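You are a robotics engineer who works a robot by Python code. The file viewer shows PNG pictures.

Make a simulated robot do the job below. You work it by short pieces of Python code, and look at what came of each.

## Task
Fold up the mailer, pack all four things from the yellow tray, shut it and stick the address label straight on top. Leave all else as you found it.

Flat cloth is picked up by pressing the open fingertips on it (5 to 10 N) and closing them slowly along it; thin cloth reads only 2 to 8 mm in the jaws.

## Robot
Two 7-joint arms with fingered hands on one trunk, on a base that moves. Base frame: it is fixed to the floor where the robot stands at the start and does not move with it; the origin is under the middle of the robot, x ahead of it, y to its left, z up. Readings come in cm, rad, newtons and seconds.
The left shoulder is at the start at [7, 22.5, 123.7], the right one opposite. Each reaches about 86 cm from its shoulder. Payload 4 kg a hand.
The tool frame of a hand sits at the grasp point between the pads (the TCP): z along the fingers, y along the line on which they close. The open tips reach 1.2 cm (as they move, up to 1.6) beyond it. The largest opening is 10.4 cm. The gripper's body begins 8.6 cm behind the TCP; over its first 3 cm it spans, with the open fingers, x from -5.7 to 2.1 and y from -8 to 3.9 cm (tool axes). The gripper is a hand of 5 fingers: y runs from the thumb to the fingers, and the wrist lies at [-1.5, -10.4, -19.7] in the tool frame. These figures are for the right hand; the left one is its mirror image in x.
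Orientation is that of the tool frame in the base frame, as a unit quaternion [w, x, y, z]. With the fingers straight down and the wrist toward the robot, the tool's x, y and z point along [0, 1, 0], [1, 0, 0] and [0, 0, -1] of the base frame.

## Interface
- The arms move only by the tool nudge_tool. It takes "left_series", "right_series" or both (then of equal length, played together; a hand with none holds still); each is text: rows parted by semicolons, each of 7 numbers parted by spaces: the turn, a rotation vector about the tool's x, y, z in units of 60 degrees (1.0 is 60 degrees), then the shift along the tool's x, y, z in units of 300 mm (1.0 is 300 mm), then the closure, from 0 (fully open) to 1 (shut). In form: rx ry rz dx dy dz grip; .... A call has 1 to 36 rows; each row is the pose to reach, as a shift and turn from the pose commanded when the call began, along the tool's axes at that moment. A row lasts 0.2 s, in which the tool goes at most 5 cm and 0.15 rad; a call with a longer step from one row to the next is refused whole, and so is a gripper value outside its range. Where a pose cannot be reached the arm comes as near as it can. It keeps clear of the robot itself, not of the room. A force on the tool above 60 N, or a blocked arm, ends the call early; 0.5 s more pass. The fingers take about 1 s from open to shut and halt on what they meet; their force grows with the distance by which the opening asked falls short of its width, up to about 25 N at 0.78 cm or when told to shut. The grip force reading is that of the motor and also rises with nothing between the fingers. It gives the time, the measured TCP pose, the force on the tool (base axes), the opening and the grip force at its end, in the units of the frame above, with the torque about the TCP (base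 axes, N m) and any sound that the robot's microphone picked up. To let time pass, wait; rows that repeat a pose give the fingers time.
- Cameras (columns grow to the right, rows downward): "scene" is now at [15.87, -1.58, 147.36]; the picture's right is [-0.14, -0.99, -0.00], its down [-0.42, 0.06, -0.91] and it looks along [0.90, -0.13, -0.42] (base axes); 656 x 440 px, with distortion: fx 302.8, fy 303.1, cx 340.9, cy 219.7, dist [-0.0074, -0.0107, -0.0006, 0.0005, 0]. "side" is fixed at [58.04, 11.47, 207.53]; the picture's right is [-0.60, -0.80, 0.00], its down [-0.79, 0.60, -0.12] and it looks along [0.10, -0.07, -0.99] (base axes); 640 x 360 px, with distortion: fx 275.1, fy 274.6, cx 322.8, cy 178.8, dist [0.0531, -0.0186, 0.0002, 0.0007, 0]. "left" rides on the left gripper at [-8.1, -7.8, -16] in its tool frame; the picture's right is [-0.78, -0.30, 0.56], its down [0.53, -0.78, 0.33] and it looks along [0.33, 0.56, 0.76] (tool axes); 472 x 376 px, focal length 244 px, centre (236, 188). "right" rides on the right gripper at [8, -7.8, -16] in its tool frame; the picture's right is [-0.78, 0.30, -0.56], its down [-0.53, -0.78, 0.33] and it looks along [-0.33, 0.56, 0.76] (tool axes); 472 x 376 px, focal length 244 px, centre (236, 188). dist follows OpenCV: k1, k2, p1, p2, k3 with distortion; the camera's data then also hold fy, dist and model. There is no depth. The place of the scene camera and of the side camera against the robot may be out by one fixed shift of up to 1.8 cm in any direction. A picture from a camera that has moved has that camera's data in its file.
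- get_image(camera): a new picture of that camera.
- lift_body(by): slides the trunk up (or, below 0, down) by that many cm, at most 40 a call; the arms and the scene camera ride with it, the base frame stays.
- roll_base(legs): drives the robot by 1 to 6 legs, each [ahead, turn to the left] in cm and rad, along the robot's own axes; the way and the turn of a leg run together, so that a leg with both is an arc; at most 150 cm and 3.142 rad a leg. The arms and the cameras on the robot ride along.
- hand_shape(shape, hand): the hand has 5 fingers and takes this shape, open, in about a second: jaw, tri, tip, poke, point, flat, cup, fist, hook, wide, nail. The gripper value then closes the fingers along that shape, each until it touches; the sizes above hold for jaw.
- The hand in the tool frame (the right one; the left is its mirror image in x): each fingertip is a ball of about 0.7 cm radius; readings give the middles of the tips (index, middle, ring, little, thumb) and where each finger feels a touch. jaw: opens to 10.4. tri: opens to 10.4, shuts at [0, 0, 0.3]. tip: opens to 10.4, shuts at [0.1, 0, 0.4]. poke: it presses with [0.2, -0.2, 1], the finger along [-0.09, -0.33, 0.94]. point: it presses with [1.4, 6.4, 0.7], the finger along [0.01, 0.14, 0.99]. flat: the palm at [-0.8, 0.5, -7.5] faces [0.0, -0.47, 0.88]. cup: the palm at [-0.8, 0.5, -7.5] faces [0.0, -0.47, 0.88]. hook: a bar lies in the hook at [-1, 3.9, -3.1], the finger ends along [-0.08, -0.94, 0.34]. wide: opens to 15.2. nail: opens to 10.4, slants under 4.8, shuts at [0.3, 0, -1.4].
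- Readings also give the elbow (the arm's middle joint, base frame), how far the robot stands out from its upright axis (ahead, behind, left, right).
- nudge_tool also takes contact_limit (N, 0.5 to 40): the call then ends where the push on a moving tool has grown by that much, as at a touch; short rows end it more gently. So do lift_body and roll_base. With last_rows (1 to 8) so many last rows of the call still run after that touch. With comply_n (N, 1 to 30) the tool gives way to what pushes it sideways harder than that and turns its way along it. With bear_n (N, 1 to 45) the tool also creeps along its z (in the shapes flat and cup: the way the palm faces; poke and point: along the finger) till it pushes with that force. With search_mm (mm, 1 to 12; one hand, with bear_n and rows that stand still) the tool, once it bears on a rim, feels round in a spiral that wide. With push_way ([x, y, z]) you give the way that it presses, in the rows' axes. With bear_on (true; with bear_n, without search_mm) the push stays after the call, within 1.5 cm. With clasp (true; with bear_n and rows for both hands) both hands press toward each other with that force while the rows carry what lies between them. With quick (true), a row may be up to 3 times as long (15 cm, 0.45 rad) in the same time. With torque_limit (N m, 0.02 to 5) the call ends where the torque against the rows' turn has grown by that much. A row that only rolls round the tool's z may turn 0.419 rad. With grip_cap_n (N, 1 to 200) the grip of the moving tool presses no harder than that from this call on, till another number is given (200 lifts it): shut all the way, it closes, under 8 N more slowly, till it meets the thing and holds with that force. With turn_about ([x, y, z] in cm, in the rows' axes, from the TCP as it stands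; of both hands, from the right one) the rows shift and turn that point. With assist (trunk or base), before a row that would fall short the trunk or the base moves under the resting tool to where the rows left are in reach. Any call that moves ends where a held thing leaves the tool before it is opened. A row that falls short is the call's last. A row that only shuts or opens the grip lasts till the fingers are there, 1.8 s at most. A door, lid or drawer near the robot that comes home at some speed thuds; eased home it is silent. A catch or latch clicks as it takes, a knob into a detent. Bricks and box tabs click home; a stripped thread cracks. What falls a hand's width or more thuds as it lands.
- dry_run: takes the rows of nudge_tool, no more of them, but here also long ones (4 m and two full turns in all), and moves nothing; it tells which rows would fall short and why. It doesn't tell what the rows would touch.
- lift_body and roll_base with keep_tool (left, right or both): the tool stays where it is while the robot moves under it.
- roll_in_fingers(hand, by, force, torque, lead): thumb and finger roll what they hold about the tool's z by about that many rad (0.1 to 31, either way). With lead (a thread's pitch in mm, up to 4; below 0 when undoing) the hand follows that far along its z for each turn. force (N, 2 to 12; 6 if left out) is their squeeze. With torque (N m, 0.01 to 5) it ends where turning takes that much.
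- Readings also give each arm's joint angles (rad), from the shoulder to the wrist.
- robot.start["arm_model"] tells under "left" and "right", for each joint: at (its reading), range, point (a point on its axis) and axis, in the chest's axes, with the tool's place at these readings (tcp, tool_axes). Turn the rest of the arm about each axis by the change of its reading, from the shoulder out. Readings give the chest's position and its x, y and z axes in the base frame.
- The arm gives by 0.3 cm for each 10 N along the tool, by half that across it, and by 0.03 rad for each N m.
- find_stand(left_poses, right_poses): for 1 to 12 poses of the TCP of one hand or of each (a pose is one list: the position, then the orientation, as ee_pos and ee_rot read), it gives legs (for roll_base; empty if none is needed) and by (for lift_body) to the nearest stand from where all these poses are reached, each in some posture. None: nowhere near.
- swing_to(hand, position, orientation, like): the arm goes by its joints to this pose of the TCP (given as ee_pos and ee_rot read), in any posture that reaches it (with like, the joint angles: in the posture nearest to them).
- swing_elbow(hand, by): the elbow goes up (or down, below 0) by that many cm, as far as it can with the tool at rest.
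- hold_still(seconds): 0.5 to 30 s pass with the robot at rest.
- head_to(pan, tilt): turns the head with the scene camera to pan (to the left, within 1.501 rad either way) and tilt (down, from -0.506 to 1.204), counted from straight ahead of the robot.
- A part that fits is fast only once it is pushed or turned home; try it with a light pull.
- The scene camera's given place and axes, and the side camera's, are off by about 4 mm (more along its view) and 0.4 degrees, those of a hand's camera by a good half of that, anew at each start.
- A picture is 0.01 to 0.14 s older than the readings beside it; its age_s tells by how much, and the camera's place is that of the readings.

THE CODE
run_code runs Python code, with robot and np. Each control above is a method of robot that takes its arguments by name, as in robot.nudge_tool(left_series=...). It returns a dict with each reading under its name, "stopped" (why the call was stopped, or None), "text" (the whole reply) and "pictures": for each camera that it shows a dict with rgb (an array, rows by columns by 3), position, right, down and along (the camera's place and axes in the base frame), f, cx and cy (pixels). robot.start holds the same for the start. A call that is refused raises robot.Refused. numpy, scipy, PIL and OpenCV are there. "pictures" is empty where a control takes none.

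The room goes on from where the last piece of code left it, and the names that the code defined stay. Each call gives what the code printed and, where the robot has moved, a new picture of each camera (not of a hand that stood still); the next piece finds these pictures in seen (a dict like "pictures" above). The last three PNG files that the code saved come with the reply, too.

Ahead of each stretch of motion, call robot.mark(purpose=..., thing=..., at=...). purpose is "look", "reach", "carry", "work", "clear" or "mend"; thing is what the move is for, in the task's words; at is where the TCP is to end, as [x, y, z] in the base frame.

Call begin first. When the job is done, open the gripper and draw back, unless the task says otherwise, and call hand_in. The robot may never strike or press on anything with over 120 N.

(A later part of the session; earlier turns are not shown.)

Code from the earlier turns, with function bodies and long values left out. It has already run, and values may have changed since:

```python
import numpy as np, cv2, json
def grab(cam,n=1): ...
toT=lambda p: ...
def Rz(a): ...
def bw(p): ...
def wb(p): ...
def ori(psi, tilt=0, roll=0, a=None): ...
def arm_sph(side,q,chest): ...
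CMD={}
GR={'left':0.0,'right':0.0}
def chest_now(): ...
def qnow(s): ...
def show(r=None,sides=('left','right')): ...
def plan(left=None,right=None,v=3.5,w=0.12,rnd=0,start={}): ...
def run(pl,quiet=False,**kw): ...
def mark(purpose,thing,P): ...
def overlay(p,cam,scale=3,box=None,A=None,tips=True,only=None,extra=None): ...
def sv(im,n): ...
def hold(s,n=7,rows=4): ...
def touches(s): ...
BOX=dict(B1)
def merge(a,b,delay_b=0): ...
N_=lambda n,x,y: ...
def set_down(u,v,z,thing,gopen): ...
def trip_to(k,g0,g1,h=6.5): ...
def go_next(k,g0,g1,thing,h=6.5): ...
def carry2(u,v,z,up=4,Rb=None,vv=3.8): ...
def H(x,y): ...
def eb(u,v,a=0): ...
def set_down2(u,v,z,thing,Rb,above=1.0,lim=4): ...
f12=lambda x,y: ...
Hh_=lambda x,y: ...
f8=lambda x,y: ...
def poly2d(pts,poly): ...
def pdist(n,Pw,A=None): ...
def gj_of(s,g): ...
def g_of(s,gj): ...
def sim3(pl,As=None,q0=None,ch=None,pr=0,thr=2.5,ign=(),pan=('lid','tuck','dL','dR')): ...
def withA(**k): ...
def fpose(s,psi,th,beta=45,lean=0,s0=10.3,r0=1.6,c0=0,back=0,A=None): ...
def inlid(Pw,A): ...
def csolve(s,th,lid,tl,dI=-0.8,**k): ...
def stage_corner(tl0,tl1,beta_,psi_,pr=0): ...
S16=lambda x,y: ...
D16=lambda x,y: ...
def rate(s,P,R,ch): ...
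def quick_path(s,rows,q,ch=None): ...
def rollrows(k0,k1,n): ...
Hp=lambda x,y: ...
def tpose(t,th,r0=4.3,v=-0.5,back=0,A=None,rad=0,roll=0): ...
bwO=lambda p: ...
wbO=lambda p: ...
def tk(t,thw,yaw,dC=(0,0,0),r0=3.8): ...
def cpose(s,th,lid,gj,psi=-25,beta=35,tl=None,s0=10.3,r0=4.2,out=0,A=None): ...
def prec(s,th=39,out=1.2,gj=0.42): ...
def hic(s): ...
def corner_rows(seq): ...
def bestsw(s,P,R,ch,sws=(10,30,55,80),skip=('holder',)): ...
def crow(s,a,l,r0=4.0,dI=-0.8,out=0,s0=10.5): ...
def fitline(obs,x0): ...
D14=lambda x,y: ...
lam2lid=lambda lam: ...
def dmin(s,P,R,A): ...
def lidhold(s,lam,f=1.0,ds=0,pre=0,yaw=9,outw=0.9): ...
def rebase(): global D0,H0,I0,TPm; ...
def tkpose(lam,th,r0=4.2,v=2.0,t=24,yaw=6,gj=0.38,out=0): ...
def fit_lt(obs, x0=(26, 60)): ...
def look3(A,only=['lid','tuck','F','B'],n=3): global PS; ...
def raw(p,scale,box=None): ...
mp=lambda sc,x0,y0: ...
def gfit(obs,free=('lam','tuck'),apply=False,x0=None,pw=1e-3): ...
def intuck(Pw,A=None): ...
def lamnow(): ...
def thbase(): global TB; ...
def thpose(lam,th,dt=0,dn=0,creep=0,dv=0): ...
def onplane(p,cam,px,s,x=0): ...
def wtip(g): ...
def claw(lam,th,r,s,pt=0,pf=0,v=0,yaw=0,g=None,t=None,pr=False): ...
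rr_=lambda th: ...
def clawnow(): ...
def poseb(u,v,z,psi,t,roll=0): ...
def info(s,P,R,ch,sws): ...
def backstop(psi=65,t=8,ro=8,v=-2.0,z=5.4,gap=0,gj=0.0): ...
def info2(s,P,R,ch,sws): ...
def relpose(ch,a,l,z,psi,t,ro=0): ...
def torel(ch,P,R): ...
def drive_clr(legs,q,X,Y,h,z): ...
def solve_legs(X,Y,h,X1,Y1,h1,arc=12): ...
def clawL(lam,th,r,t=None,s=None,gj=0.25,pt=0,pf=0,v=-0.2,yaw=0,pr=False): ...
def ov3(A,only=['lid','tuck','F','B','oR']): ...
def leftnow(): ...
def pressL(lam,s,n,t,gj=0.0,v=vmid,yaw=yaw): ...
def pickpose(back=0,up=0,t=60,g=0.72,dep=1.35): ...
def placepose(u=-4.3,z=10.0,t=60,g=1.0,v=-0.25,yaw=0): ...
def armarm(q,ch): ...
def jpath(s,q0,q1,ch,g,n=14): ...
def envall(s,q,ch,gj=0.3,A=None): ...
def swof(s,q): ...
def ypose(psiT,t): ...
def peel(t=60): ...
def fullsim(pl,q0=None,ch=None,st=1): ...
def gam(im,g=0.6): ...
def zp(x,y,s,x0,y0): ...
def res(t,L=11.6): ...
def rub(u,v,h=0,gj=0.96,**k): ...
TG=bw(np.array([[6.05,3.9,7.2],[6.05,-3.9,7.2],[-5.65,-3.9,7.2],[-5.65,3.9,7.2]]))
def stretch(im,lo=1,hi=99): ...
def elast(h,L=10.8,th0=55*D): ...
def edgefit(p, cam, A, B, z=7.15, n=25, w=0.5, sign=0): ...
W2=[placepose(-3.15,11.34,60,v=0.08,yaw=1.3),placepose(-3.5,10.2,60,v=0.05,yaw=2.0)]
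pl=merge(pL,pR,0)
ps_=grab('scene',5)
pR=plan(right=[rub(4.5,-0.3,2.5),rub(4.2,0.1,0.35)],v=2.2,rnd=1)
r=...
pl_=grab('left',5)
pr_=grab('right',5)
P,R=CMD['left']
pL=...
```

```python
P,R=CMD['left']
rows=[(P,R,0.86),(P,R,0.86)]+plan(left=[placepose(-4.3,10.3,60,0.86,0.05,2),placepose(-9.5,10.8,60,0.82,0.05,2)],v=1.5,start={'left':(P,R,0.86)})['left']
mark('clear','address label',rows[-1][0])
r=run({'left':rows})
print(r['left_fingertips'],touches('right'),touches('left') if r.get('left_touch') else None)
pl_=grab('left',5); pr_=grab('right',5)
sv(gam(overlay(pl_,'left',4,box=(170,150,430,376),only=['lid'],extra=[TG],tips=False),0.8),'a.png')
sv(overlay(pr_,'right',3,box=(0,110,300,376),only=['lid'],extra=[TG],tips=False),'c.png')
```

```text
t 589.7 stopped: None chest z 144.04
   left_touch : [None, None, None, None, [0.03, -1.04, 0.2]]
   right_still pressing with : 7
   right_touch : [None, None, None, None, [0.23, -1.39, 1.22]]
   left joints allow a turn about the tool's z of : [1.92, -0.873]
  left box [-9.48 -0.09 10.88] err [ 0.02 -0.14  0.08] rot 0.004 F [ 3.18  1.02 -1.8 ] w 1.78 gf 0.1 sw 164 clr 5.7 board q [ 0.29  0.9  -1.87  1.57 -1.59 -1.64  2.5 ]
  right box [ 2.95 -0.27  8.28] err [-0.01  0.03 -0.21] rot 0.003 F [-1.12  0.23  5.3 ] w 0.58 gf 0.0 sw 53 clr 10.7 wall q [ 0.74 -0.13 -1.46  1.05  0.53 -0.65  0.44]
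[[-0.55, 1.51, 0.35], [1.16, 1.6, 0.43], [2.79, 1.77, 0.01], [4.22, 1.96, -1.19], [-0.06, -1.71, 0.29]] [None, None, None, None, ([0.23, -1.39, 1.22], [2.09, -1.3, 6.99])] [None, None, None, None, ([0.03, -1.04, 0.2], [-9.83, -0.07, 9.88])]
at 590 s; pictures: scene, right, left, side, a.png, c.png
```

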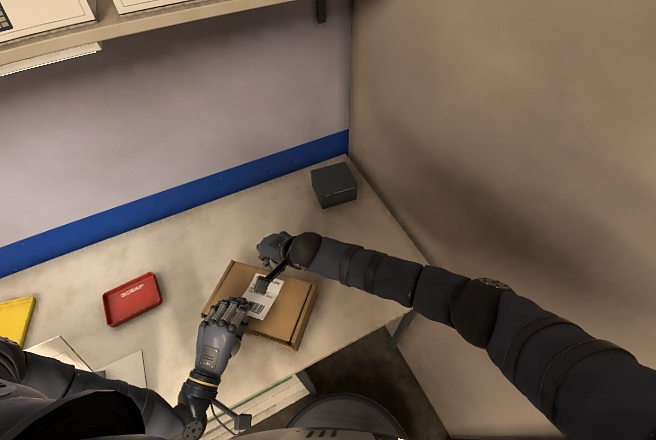

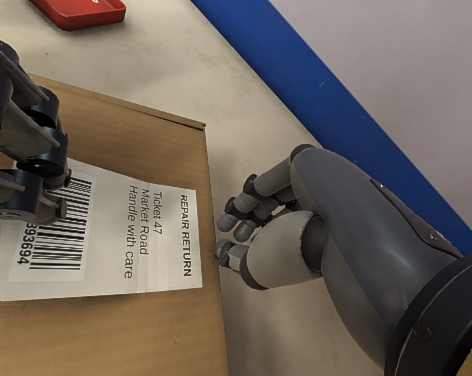

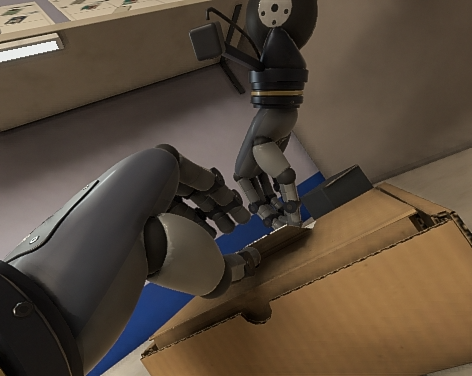

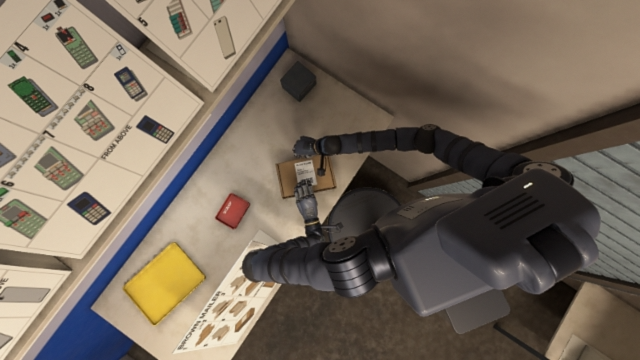

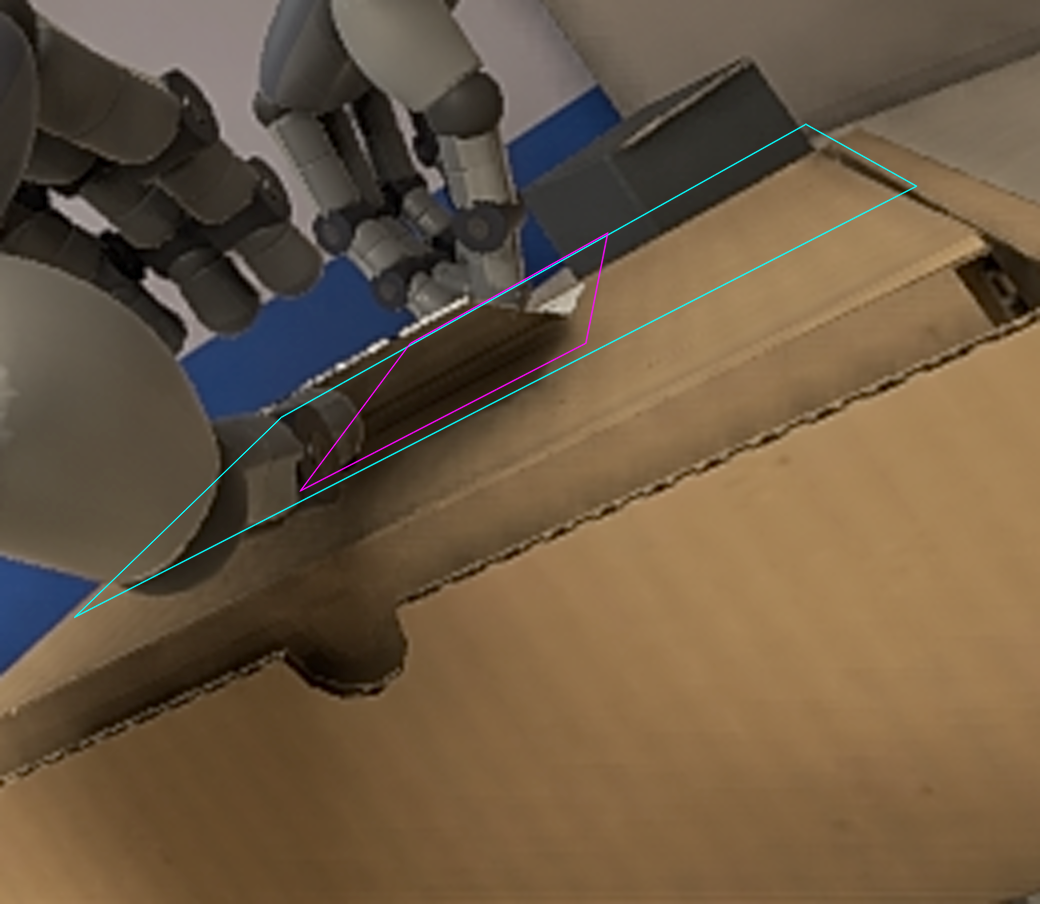

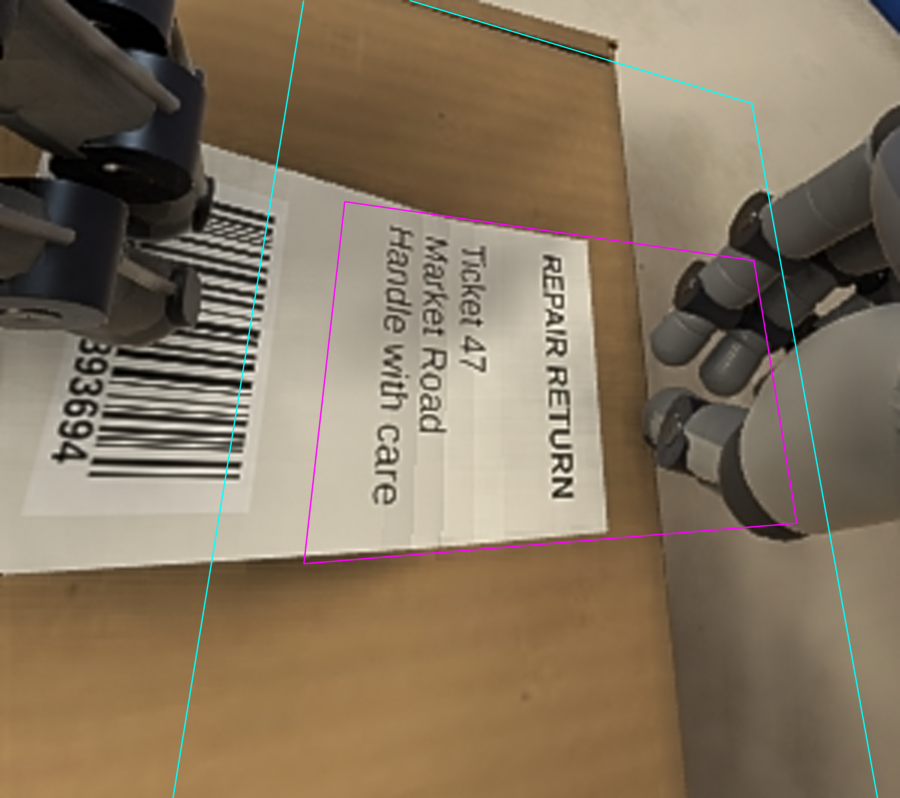

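```python
ps_=grab('scene',6); pd_=grab('side',6)
BOXold=dict(c=BOX['c'].copy(),a=BOX['a'])
BOX['c']=bw([-5.1,0.1,0])
sv(overlay(ps_,'scene',8,box=(195,240,325,360),only=['lid','F','oR','oL'],tips=False),'a.png')
sv(overlay(pr_,'right',2,only=['lid'],tips=False),'b.png')
sv(overlay(pd_,'side',12,box=(265,140,345,205),only=['lid'],tips=False),'c.png')
print(r['right_fingertips'])
```

```text
[[0.59, 0.95, 0.41], [-1.13, 0.88, 0.29], [-2.75, 1.07, -0.05], [-4.34, 1.22, -1.24], [0.01, -1.02, 0.34]]
at 590 s; pictures: a.png, b.png, c.png
```

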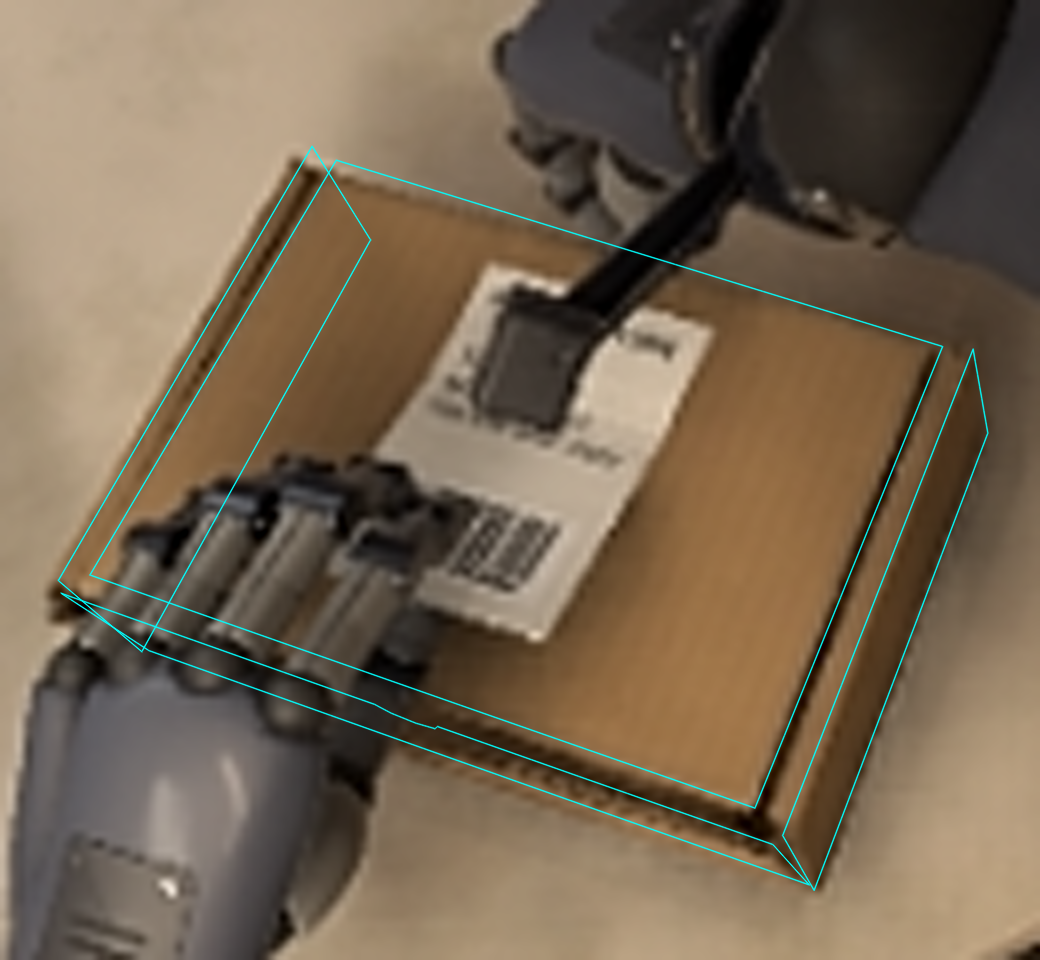

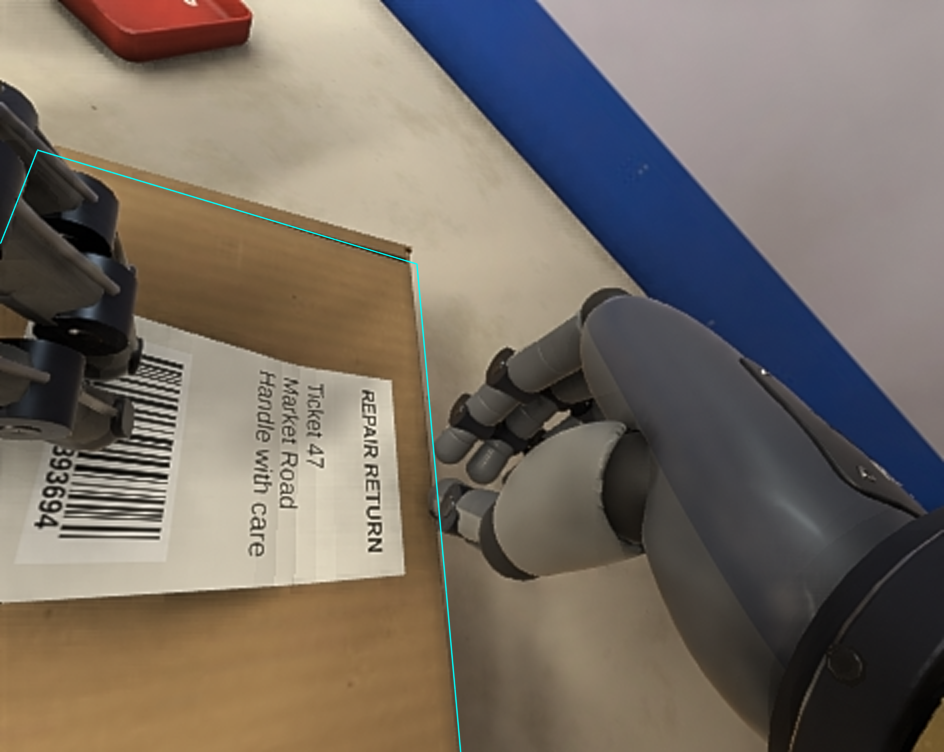

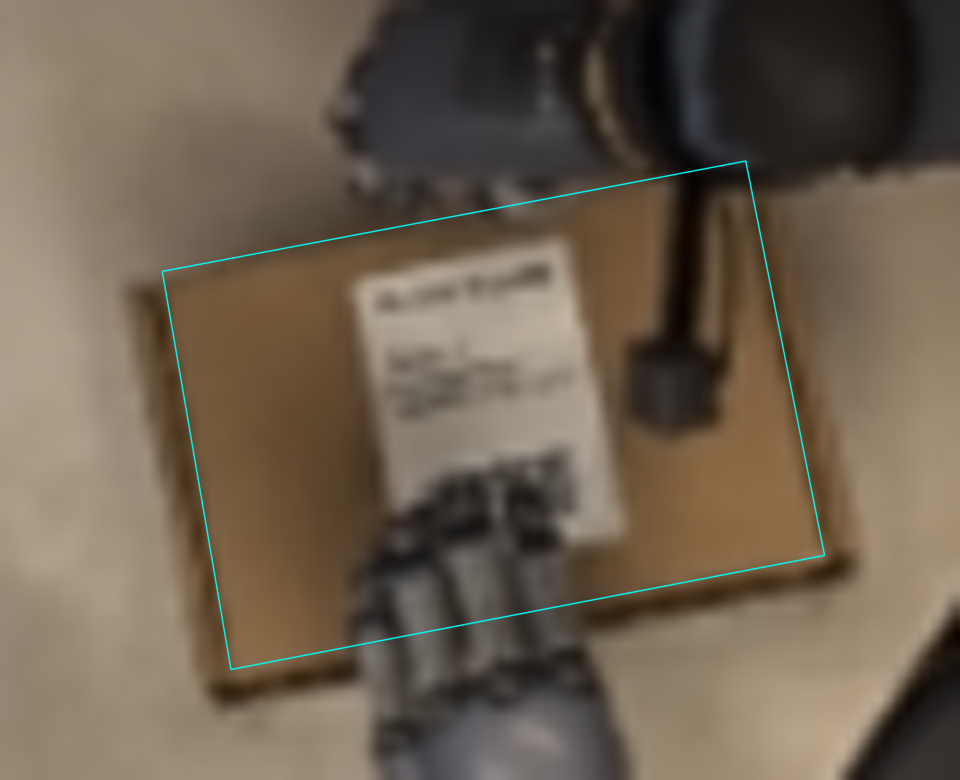

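```python
PS={'right':pr_,'scene':ps_,'side':pd_,'left':pl_}
obs=[('right','lid',[14.25,10.55],zp(410,261,2,0,0)),('right','lid',[[14.25,-10],[14.25,10]],zp(459,740,2,0,0)),('right','lid',[[14.25,10.55],[28.7,10.55]],zp(200,198,2,0,0)),
     ('scene','lid',[14.25,10.55],zp(320,174,8,195,240)),('scene','lid',[14.25,-10.55],zp(932,347,8,195,240)),('scene','lid',[28.7,-10.55],zp(752,808,8,195,240))]
gfit(obs,free=('lam',),apply=False)
x=gfit(obs,free=(),apply=True)
TG=bw(np.array([[5.85,3.8,7.2],[5.85,-4.0,7.2],[-5.75,-4.0,7.2],[-5.75,3.8,7.2]]))
print(edgefit(pr_,'right',[5.9,-3.4],[5.9,3.2],w=0.55),edgefit(pr_,'right',[7.35,-8],[7.35,-3],w=0.6),edgefit(pr_,'right',[7.35,2],[7.35,9],w=0.6))
show(); print(touches('left'),touches('right'))
```

```text
du dv yaw [-0.26  0.05  0.96] {'lam': np.float64(1.2)} res [-0.2 -1.   0.2 -0.2  0.4 -0.8  0.4 -0.2  0.4  0.4]
du dv yaw [-0.27  0.03  0.99] {} res [-0.2 -0.9  0.2 -0.4  0.5 -0.7  0.5 -0.2  0.5  0.3]
T [ 73.7 -15.9  85. ] alpha -44.2
(array([ 5.87, -0.1 ]), np.float64(-0.0), 0.012) (array([ 7.31, -5.5 ]), np.float64(0.7), 0.017) (array([7.3, 5.5]), np.float64(0.1), 0.02)
t 589.7 stopped: None chest z 144.04
   left_touch : [None, None, None, None, [0.03, -1.04, 0.2]]
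   right_still pressing with : 7
   right_touch : [None, None, None, None, [0.23, -1.39, 1.22]]
   left joints allow a turn about the tool's z of : [1.92, -0.873]
  left box [-4.11 -0.15 10.88] err [ 0.02 -0.14  0.08] rot 0.004 F [ 3.2   0.96 -1.8 ] w 1.78 gf 0.1 sw 164 clr 5.7 board q [ 0.29  0.9  -1.87  1.57 -1.59 -1.64  2.5 ]
  right box [ 8.31 -0.54  8.28] err [-0.01  0.03 -0.21] rot 0.003 F [-1.11  0.25  5.3 ] w 0.58 gf 0.0 sw 53 clr 10.7 wall q [ 0.74 -0.13 -1.46  1.05  0.53 -0.65  0.44]
[None, None, None, None, ([0.03, -1.04, 0.2], [-4.46, -0.13, 9.88])] [None, None, None, None, ([0.23, -1.39, 1.22], [7.44, -1.56, 6.99])]
at 590 s; pictures: none, as the robot has not moved
```

```python
RUB=dict(psi=65,t=0,roll=3)
PL,RL=CMD['left']; PR,RR=CMD['right']
pL=plan(left=[(PL+Rz(BOX['a'])@[0.1,0,-0.65],RL,0.82)],v=0.4)
pR=plan(right=[(PR+[0,0,1.5],RR,GR['right']),rub(5.6,0,1.4),rub(5.0,0.1,0.7)],v=1.3,rnd=0.5)
pl1=merge(pL,pR,0); q1=sim3(pl1,pan=('lid',)); fullsim(pl1)
pR2=plan(right=[rub(2.3,0.1,0.55)],v=0.9,start={'right':pl1['right'][-1]}); q2=sim3(pR2,q0=q1,pan=('lid',))
Tt=np.array(r['left_fingertips'][4]); T0=pl1['left'][-1][0]+RL@Tt; print('thumb centre',wb(T0))
def thumbpose(du,dz,t,g=0.82):
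    R=ori(1,t,0); return T0+Rz(BOX['a'])@[du,0,dz]-R@Tt,R,g
pL3=plan(left=[thumbpose(-0.3,0,45),thumbpose(-1.2,0,32),thumbpose(-4,0.3,30)],v=1.0,start={'left':pl1['left'][-1]})
q3=sim3(pL3,q0=q2,pan=('lid',),pr=2); fullsim(pL3,q0=q2)
```

```text
left 7 rows {'board': (5.5, 6, 'fa2'), 'walls': (0.8, 1, 'Tip'), 'lid': (0.4, 6, 'Tip')} jm (0.36, 6, 0) e 0.000 dq 0.02 sw 163 [ 0.29  0.88 -1.87  1.53 -1.58 -1.64  2.52]
right 7 rows {'walls': (0.9, 0, 'T'), 'lid': (0.8, 6, 'M')} jm (0.25, 2, 6) e 0.001 dq 0.04 sw 51 [ 0.72 -0.15 -1.5   1.15  0.46 -0.81  0.52]
 hand-hand (4.2, 6, 'I', 'Tip')
 arm-arm (np.float64(3.1), 'I', 'thenar', 6)
right 4 rows {'walls': (1.7, 0, 'R'), 'lid': (0.6, 3, 'M')} jm (0.25, 2, 2) e 0.000 dq 0.02 sw 48 [ 0.68 -0.15 -1.51  1.21  0.38 -0.85  0.58]
 hand-hand (1.8, 3, 'I', 'Tip')
thumb centre [-4.63 -0.08  8.52]
   l 0 [-4.  -0.  10.1] [ 0.3   0.91 -1.87  1.58 -1.56 -1.6   2.5 ] sw 162 {'walls': (0.9, 'Tip'), 'lid': (0.4, 'T')}
   l 2 [-3.9 -0.   9.9] [ 0.36  1.01 -1.88  1.76 -1.42 -1.41  2.41] sw 156 {'walls': (1.5, 'Tip'), 'lid': (0.4, 'T')}
   l 4 [-4.5  0.   9.7] [ 0.42  1.1  -1.88  1.93 -1.23 -1.23  2.29] sw 147 {'walls': (1.5, 'T'), 'lid': (0.4, 'T')}
   l 6 [-6.1  0.   9.8] [ 0.41  1.13 -1.89  1.97 -1.21 -1.22  2.27] sw 153 {'walls': (1.0, 'T'), 'lid': (0.6, 'T')}
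   l 8 [-7.3  0.   9.9] [ 0.39  1.14 -1.91  1.99 -1.22 -1.23  2.26] sw 159 {'walls': (1.2, 'T'), 'lid': (1.3, 'T')}
left 9 rows {'board': (5.6, 0, 'fa2'), 'walls': (0.9, 0, 'Tip'), 'lid': (0.4, 4, 'T')} jm (0.41, 6, 0) e 0.000 dq 0.11 sw 159 [ 0.39  1.14 -1.91  1.99 -1.22 -1.23  2.26]
 hand-hand (1.5, 2, 'I', 'Tip')
 arm-arm (np.float64(0.2), 'I', 'tcp', 4)
at 590 s; pictures: none, as the robot has not moved
```

```python
pL=plan(left=[(PL+Rz(BOX['a'])@[0.15,0,-0.45],RL,0.82)],v=0.4)
pl1=merge(pL,pR,0)
mark('mend','address label',pl1['right'][-1][0])
r=run(pl1)
print(touches('left') if r.get('left_touch') else None,touches('right') if r.get('right_touch') else None)
pl_=grab('left',4); pr_=grab('right',4)
sv(gam(overlay(pl_,'left',4,box=(170,150,430,376),only=['lid'],extra=[TG],tips=False),0.8),'a.png')
sv(overlay(pr_,'right',3,box=(0,110,300,376),only=['lid'],extra=[TG],tips=False),'c.png')
```

```text
t 591.5 stopped: None chest z 144.18
   left_touch : [None, None, None, None, [-0.01, -0.99, 0.28]]
   left joints allow a turn about the tool's z of : [1.92, -0.873]
   right joints allow a turn about the tool's z of : [0.349, -0.873]
  left box [-4.13 -0.09 10.42] err [-0.15 -0.08  0.07] rot 0.006 F [ 0.22 -0.23 -0.1 ] w 1.88 gf 0.0 sw 163 clr 5.7 board q [ 0.29  0.89 -1.87  1.55 -1.58 -1.65  2.51]
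  right box [ 3.75 -0.25  8.72] err [ 0.11  0.01 -0.39] rot 0.003 F [-0.31  0.19  0.1 ] w 0.64 gf 0.0 sw 55 clr 11.6 wall q [ 0.75 -0.15 -1.55  1.14  0.48 -0.78  0.56]
[None, None, None, None, ([-0.01, -0.99, 0.28], [-4.39, -0.11, 9.42])] None
at 592 s; pictures: scene, right, left, side, a.png, c.png
```

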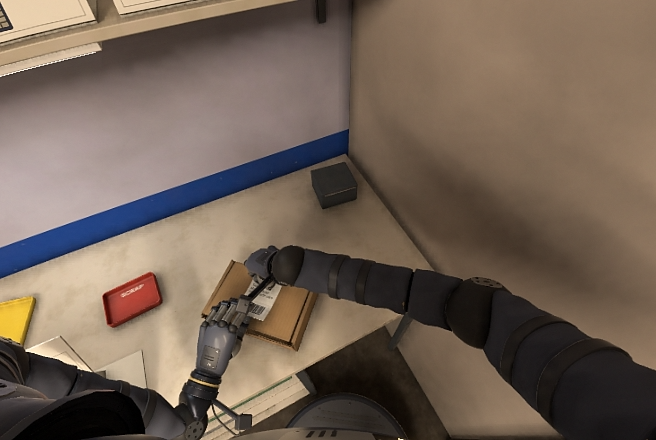

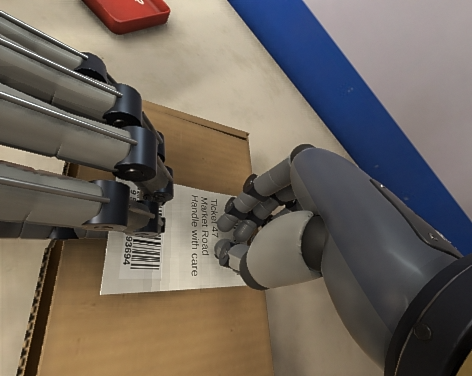

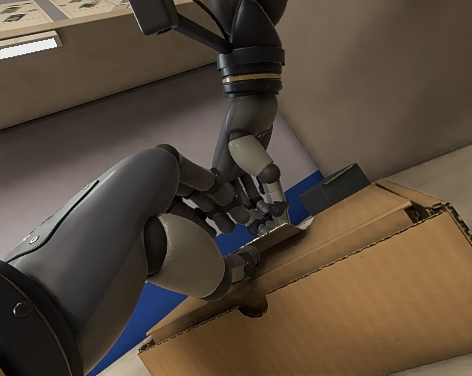

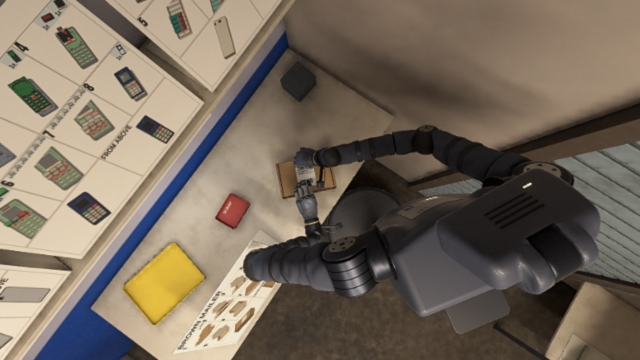

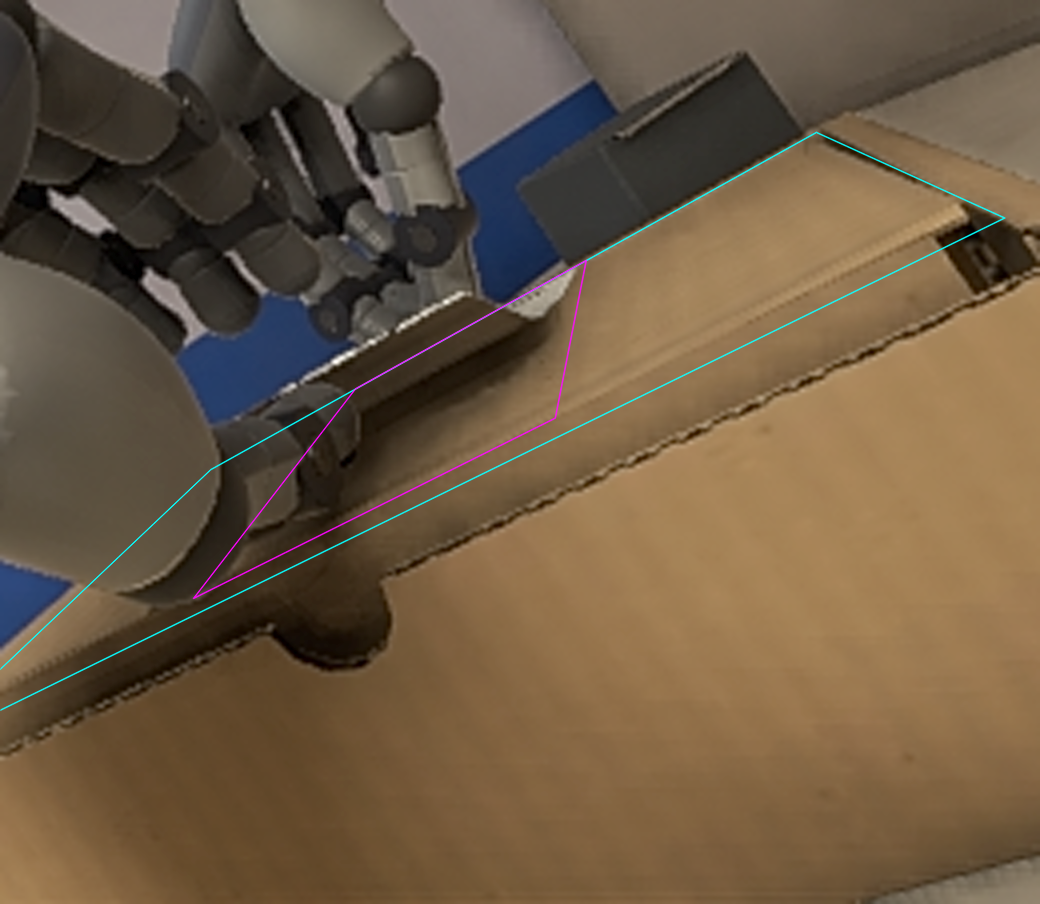

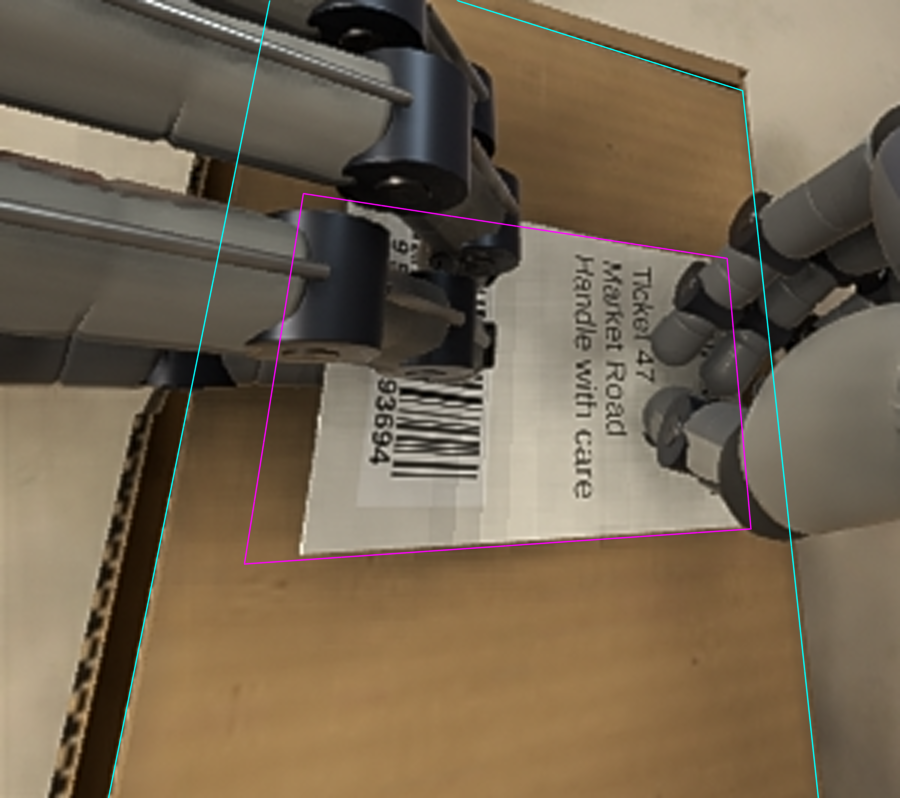

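```python
def dn(s): return (CMD[s][1].T@np.array([0,0,-1.])).tolist()
P,R=CMD['right']; g=GR['right']; Bz=Rz(BOX['a'])
rows=[(P+Bz@[-d,0,0],R,g) for d in (0,0,0,0.4,1.0,1.6,2.2,2.6)]
mark('work','address label',rows[-1][0])
r=run({'right':rows},bear_n=8,push_way=dn('right'))
print(touches('right'))
if not r['stopped']: r=hold('right',20,4)
print(touches('left') if r.get('left_touch') else None,touches('right') if r.get('right_touch') else None, r['right_fingertips'])
pl_=grab('left',4); pr_=grab('right',4)
sv(gam(overlay(pl_,'left',4,box=(170,150,430,376),only=['lid'],extra=[TG],tips=False),0.8),'a.png')
sv(overlay(pr_,'right',3,box=(0,110,300,376),only=['lid'],extra=[TG],tips=False),'c.png')
```

```text
t 593.9 stopped: None chest z 144.14
   left_touch : [None, None, None, None, [0.04, -0.99, 0.28]]
   right_touch : [[0.91, 0.69, 0.93], [-0.86, 0.51, 1.01], None, None, [0.2, -0.68, 1.01]]
   right joints allow a turn about the tool's z of : [0.175, -0.873]
  left box [-4.1  -0.13 10.4 ] err [-0.12 -0.12  0.05] rot 0.004 F [ 1.47 -0.3  -1.4 ] w 1.95 gf 0.1 sw 163 clr 5.6 board q [ 0.29  0.89 -1.87  1.55 -1.58 -1.64  2.51]
  right box [ 1.34 -0.13  8.55] err [0.26 0.16 0.52] rot 0.000 F [ 3.04 -0.11 10.8 ] w 0.46 gf 0.1 sw 52 clr 12.0 wall q [ 0.71 -0.15 -1.56  1.2   0.4  -0.81  0.62]
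[([0.91, 0.69, 0.93], [0.77, 0.91, 7.68]), ([-0.86, 0.51, 1.01], [2.29, 0.0, 7.5]), None, None, ([0.2, -0.68, 1.01], [0.83, -0.63, 7.55])]
t 595.2 stopped: None chest z 144.04
   left_mean force : [0.35, -0.15, -0.23]
   right_mean force : [2.34, -1.27, 14.25]
   right_still pressing with : 20
   right_touch : [None, [-1.4, 0.6, 1.06], None, None, [0.14, -1.69, 1.16]]
   right joints allow a turn about the tool's z of : [0.175, -0.873]
  left box [-4.2  -0.21 10.44] err [-0.21 -0.2   0.09] rot 0.003 F [0.07 1.25 0.6 ] w 2.02 gf 0.1 sw 163 clr 5.7 board q [ 0.29  0.89 -1.87  1.55 -1.58 -1.65  2.51]
  right box [ 1.21 -0.05  8.09] err [0.12 0.24 0.75] rot 0.000 F [ 1.81 -1.02 14.6 ] w 0.64 gf 0.0 sw 52 clr 12.3 wall q [ 0.7  -0.16 -1.56  1.18  0.4  -0.8   0.61]
None [None, ([-1.4, 0.6, 1.06], [2.69, -0.05, 6.96]), None, None, ([0.14, -1.69, 1.16], [0.33, -1.49, 6.92])] [[0.56, 0.84, 0.38], [-1.16, 0.9, 0.26], [-2.75, 1.07, -0.05], [-4.34, 1.23, -1.17], [0.07, -1.26, 0.38]]
at 595 s; pictures: scene, right, side, a.png, c.png
```

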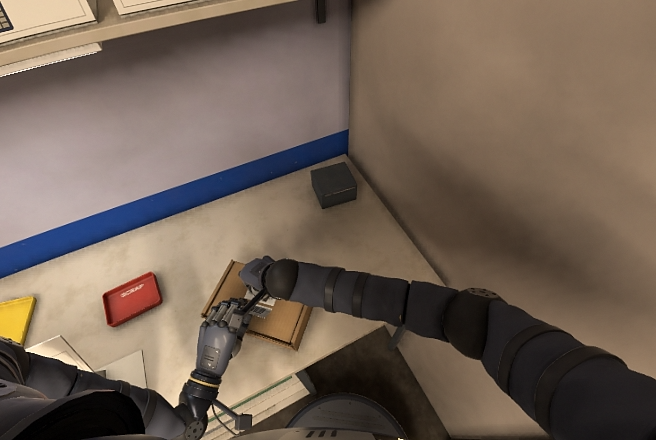

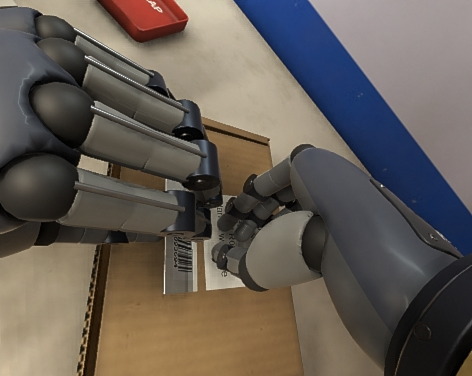

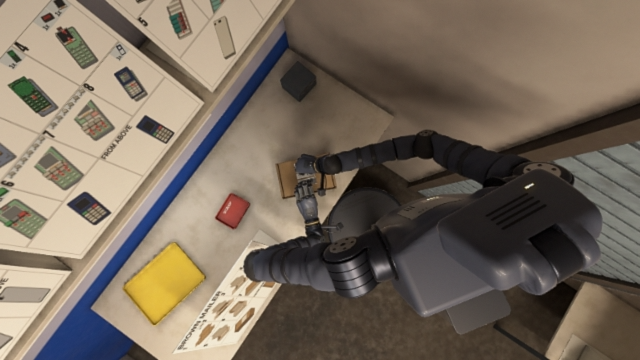

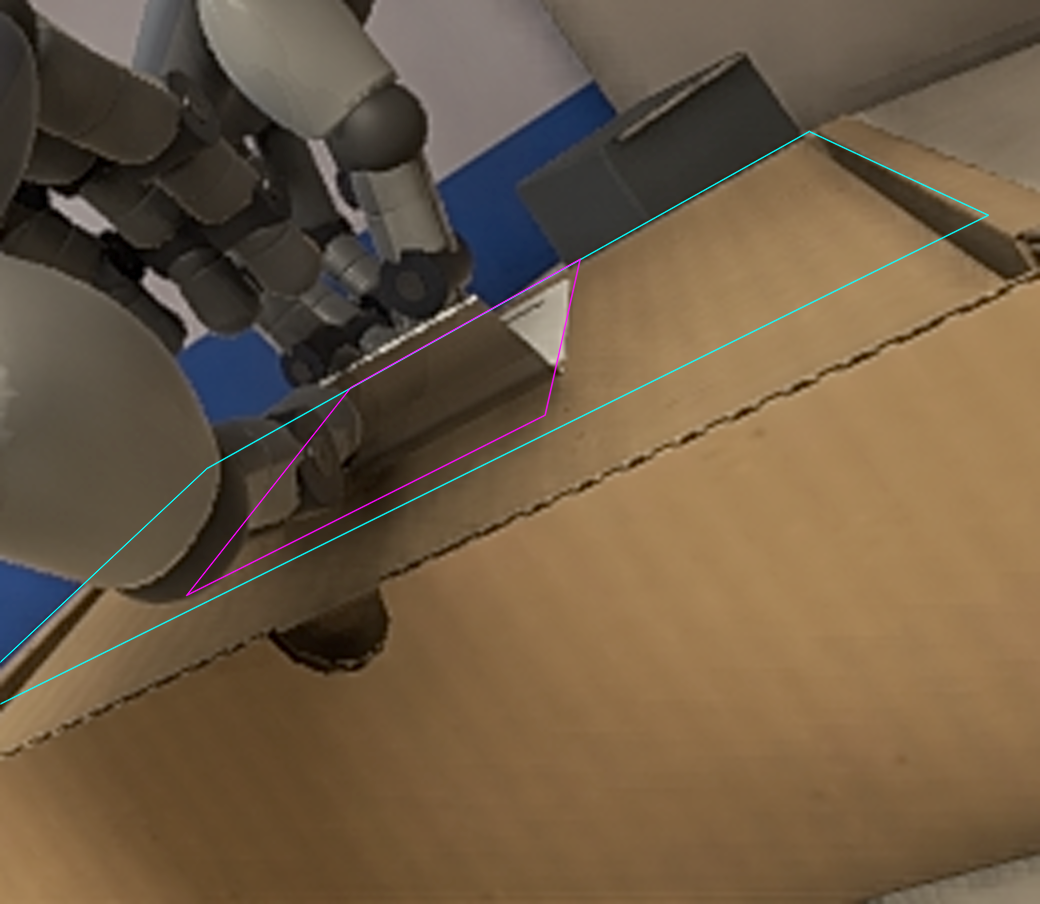

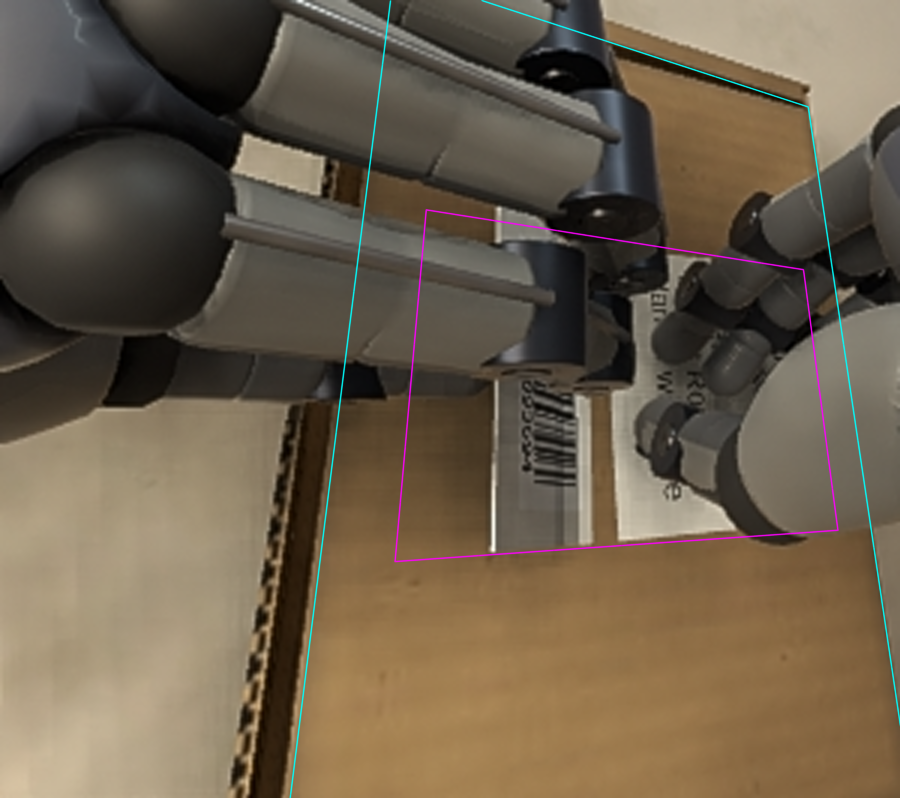

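```python
r=hold('right',11,2)
Tt=np.array(r['left_fingertips'][4]); PL,RL=CMD['left']; T0=PL+RL@Tt; print(wb(T0))
pL3=plan(left=[thumbpose(-0.8,0.0,50),thumbpose(-2.2,0.1,43),thumbpose(-4.5,0.4,42)],v=1.0)
sim3(pL3,pan=('lid',))
mark('clear','address label',pL3['left'][-1][0])
r=run(pL3,contact_limit=5)
print(touches('left') if r.get('left_touch') else None,touches('right') if r.get('right_touch') else None)
pl_=grab('left',4); pr_=grab('right',4)
sv(gam(overlay(pl_,'left',4,box=(170,150,430,376),only=['lid'],extra=[TG],tips=False),0.8),'a.png')
sv(overlay(pr_,'right',3,box=(0,110,300,376),only=['lid'],extra=[TG],tips=False),'c.png')
```

```text
t 596.1 stopped: None chest z 144.03
   left_mean force : [-0.32, 0.11, -0.31]
   right_mean force : [1.21, -1.31, 11.9]
   right_still pressing with : 11
   right_touch : [None, [-1.54, 0.59, 1.05], None, None, None]
   right joints allow a turn about the tool's z of : [0.175, -0.873]
  left box [-4.16 -0.2  10.44] err [-0.17 -0.19  0.09] rot 0.004 F [-0.57  0.73  1.  ] w 2.02 gf 0.0 sw 163 clr 5.6 board q [ 0.29  0.89 -1.87  1.55 -1.58 -1.65  2.51]
  right box [ 1.23 -0.08  8.11] err [0.17 0.2  0.58] rot 0.000 F [2.19 0.04 9.9 ] w 0.38 gf 0.0 sw 51 clr 12.2 wall q [ 0.7  -0.15 -1.56  1.18  0.39 -0.8   0.61]
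[-4.64 -0.01  8.8 ]
left 7 rows {'board': (5.7, 0, 'fa2'), 'walls': (1.1, 0, 'Tip'), 'lid': (0.6, 1, 'T')} jm (0.41, 6, 0) e 0.000 dq 0.09 sw 179 [ 0.31  1.07 -1.92  1.85 -1.43 -1.43  2.38]
 hand-hand (2.2, 0, 'I', 'Tip')
t 599.2 stopped: None chest z 144.04
   right_still pressing with : 11
   right_touch : [None, [-1.51, 0.58, 1.04], None, None, None]
   left joints allow a turn about the tool's z of : [3.665, -3.491]
  left box [-8.13 -0.05 10.7 ] err [-0.1  -0.05  0.23] rot 0.006 F [ 0.95  0.34 -0.3 ] w 2.02 gf 0.0 sw 179 clr 8.1 board q [ 0.29  1.07 -1.9   1.85 -1.43 -1.43  2.37]
  right box [ 1.19 -0.09  8.14] err [0.13 0.19 0.61] rot 0.003 F [ 0.08 -0.4  11.7 ] w 0.47 gf 0.0 sw 51 clr 12.2 wall q [ 0.7  -0.15 -1.56  1.18  0.39 -0.81  0.62]
None [None, ([-1.51, 0.58, 1.04], [2.76, -0.16, 7.03]), None, None, None]
at 599 s; pictures: scene, left, side, a.png, c.png
```

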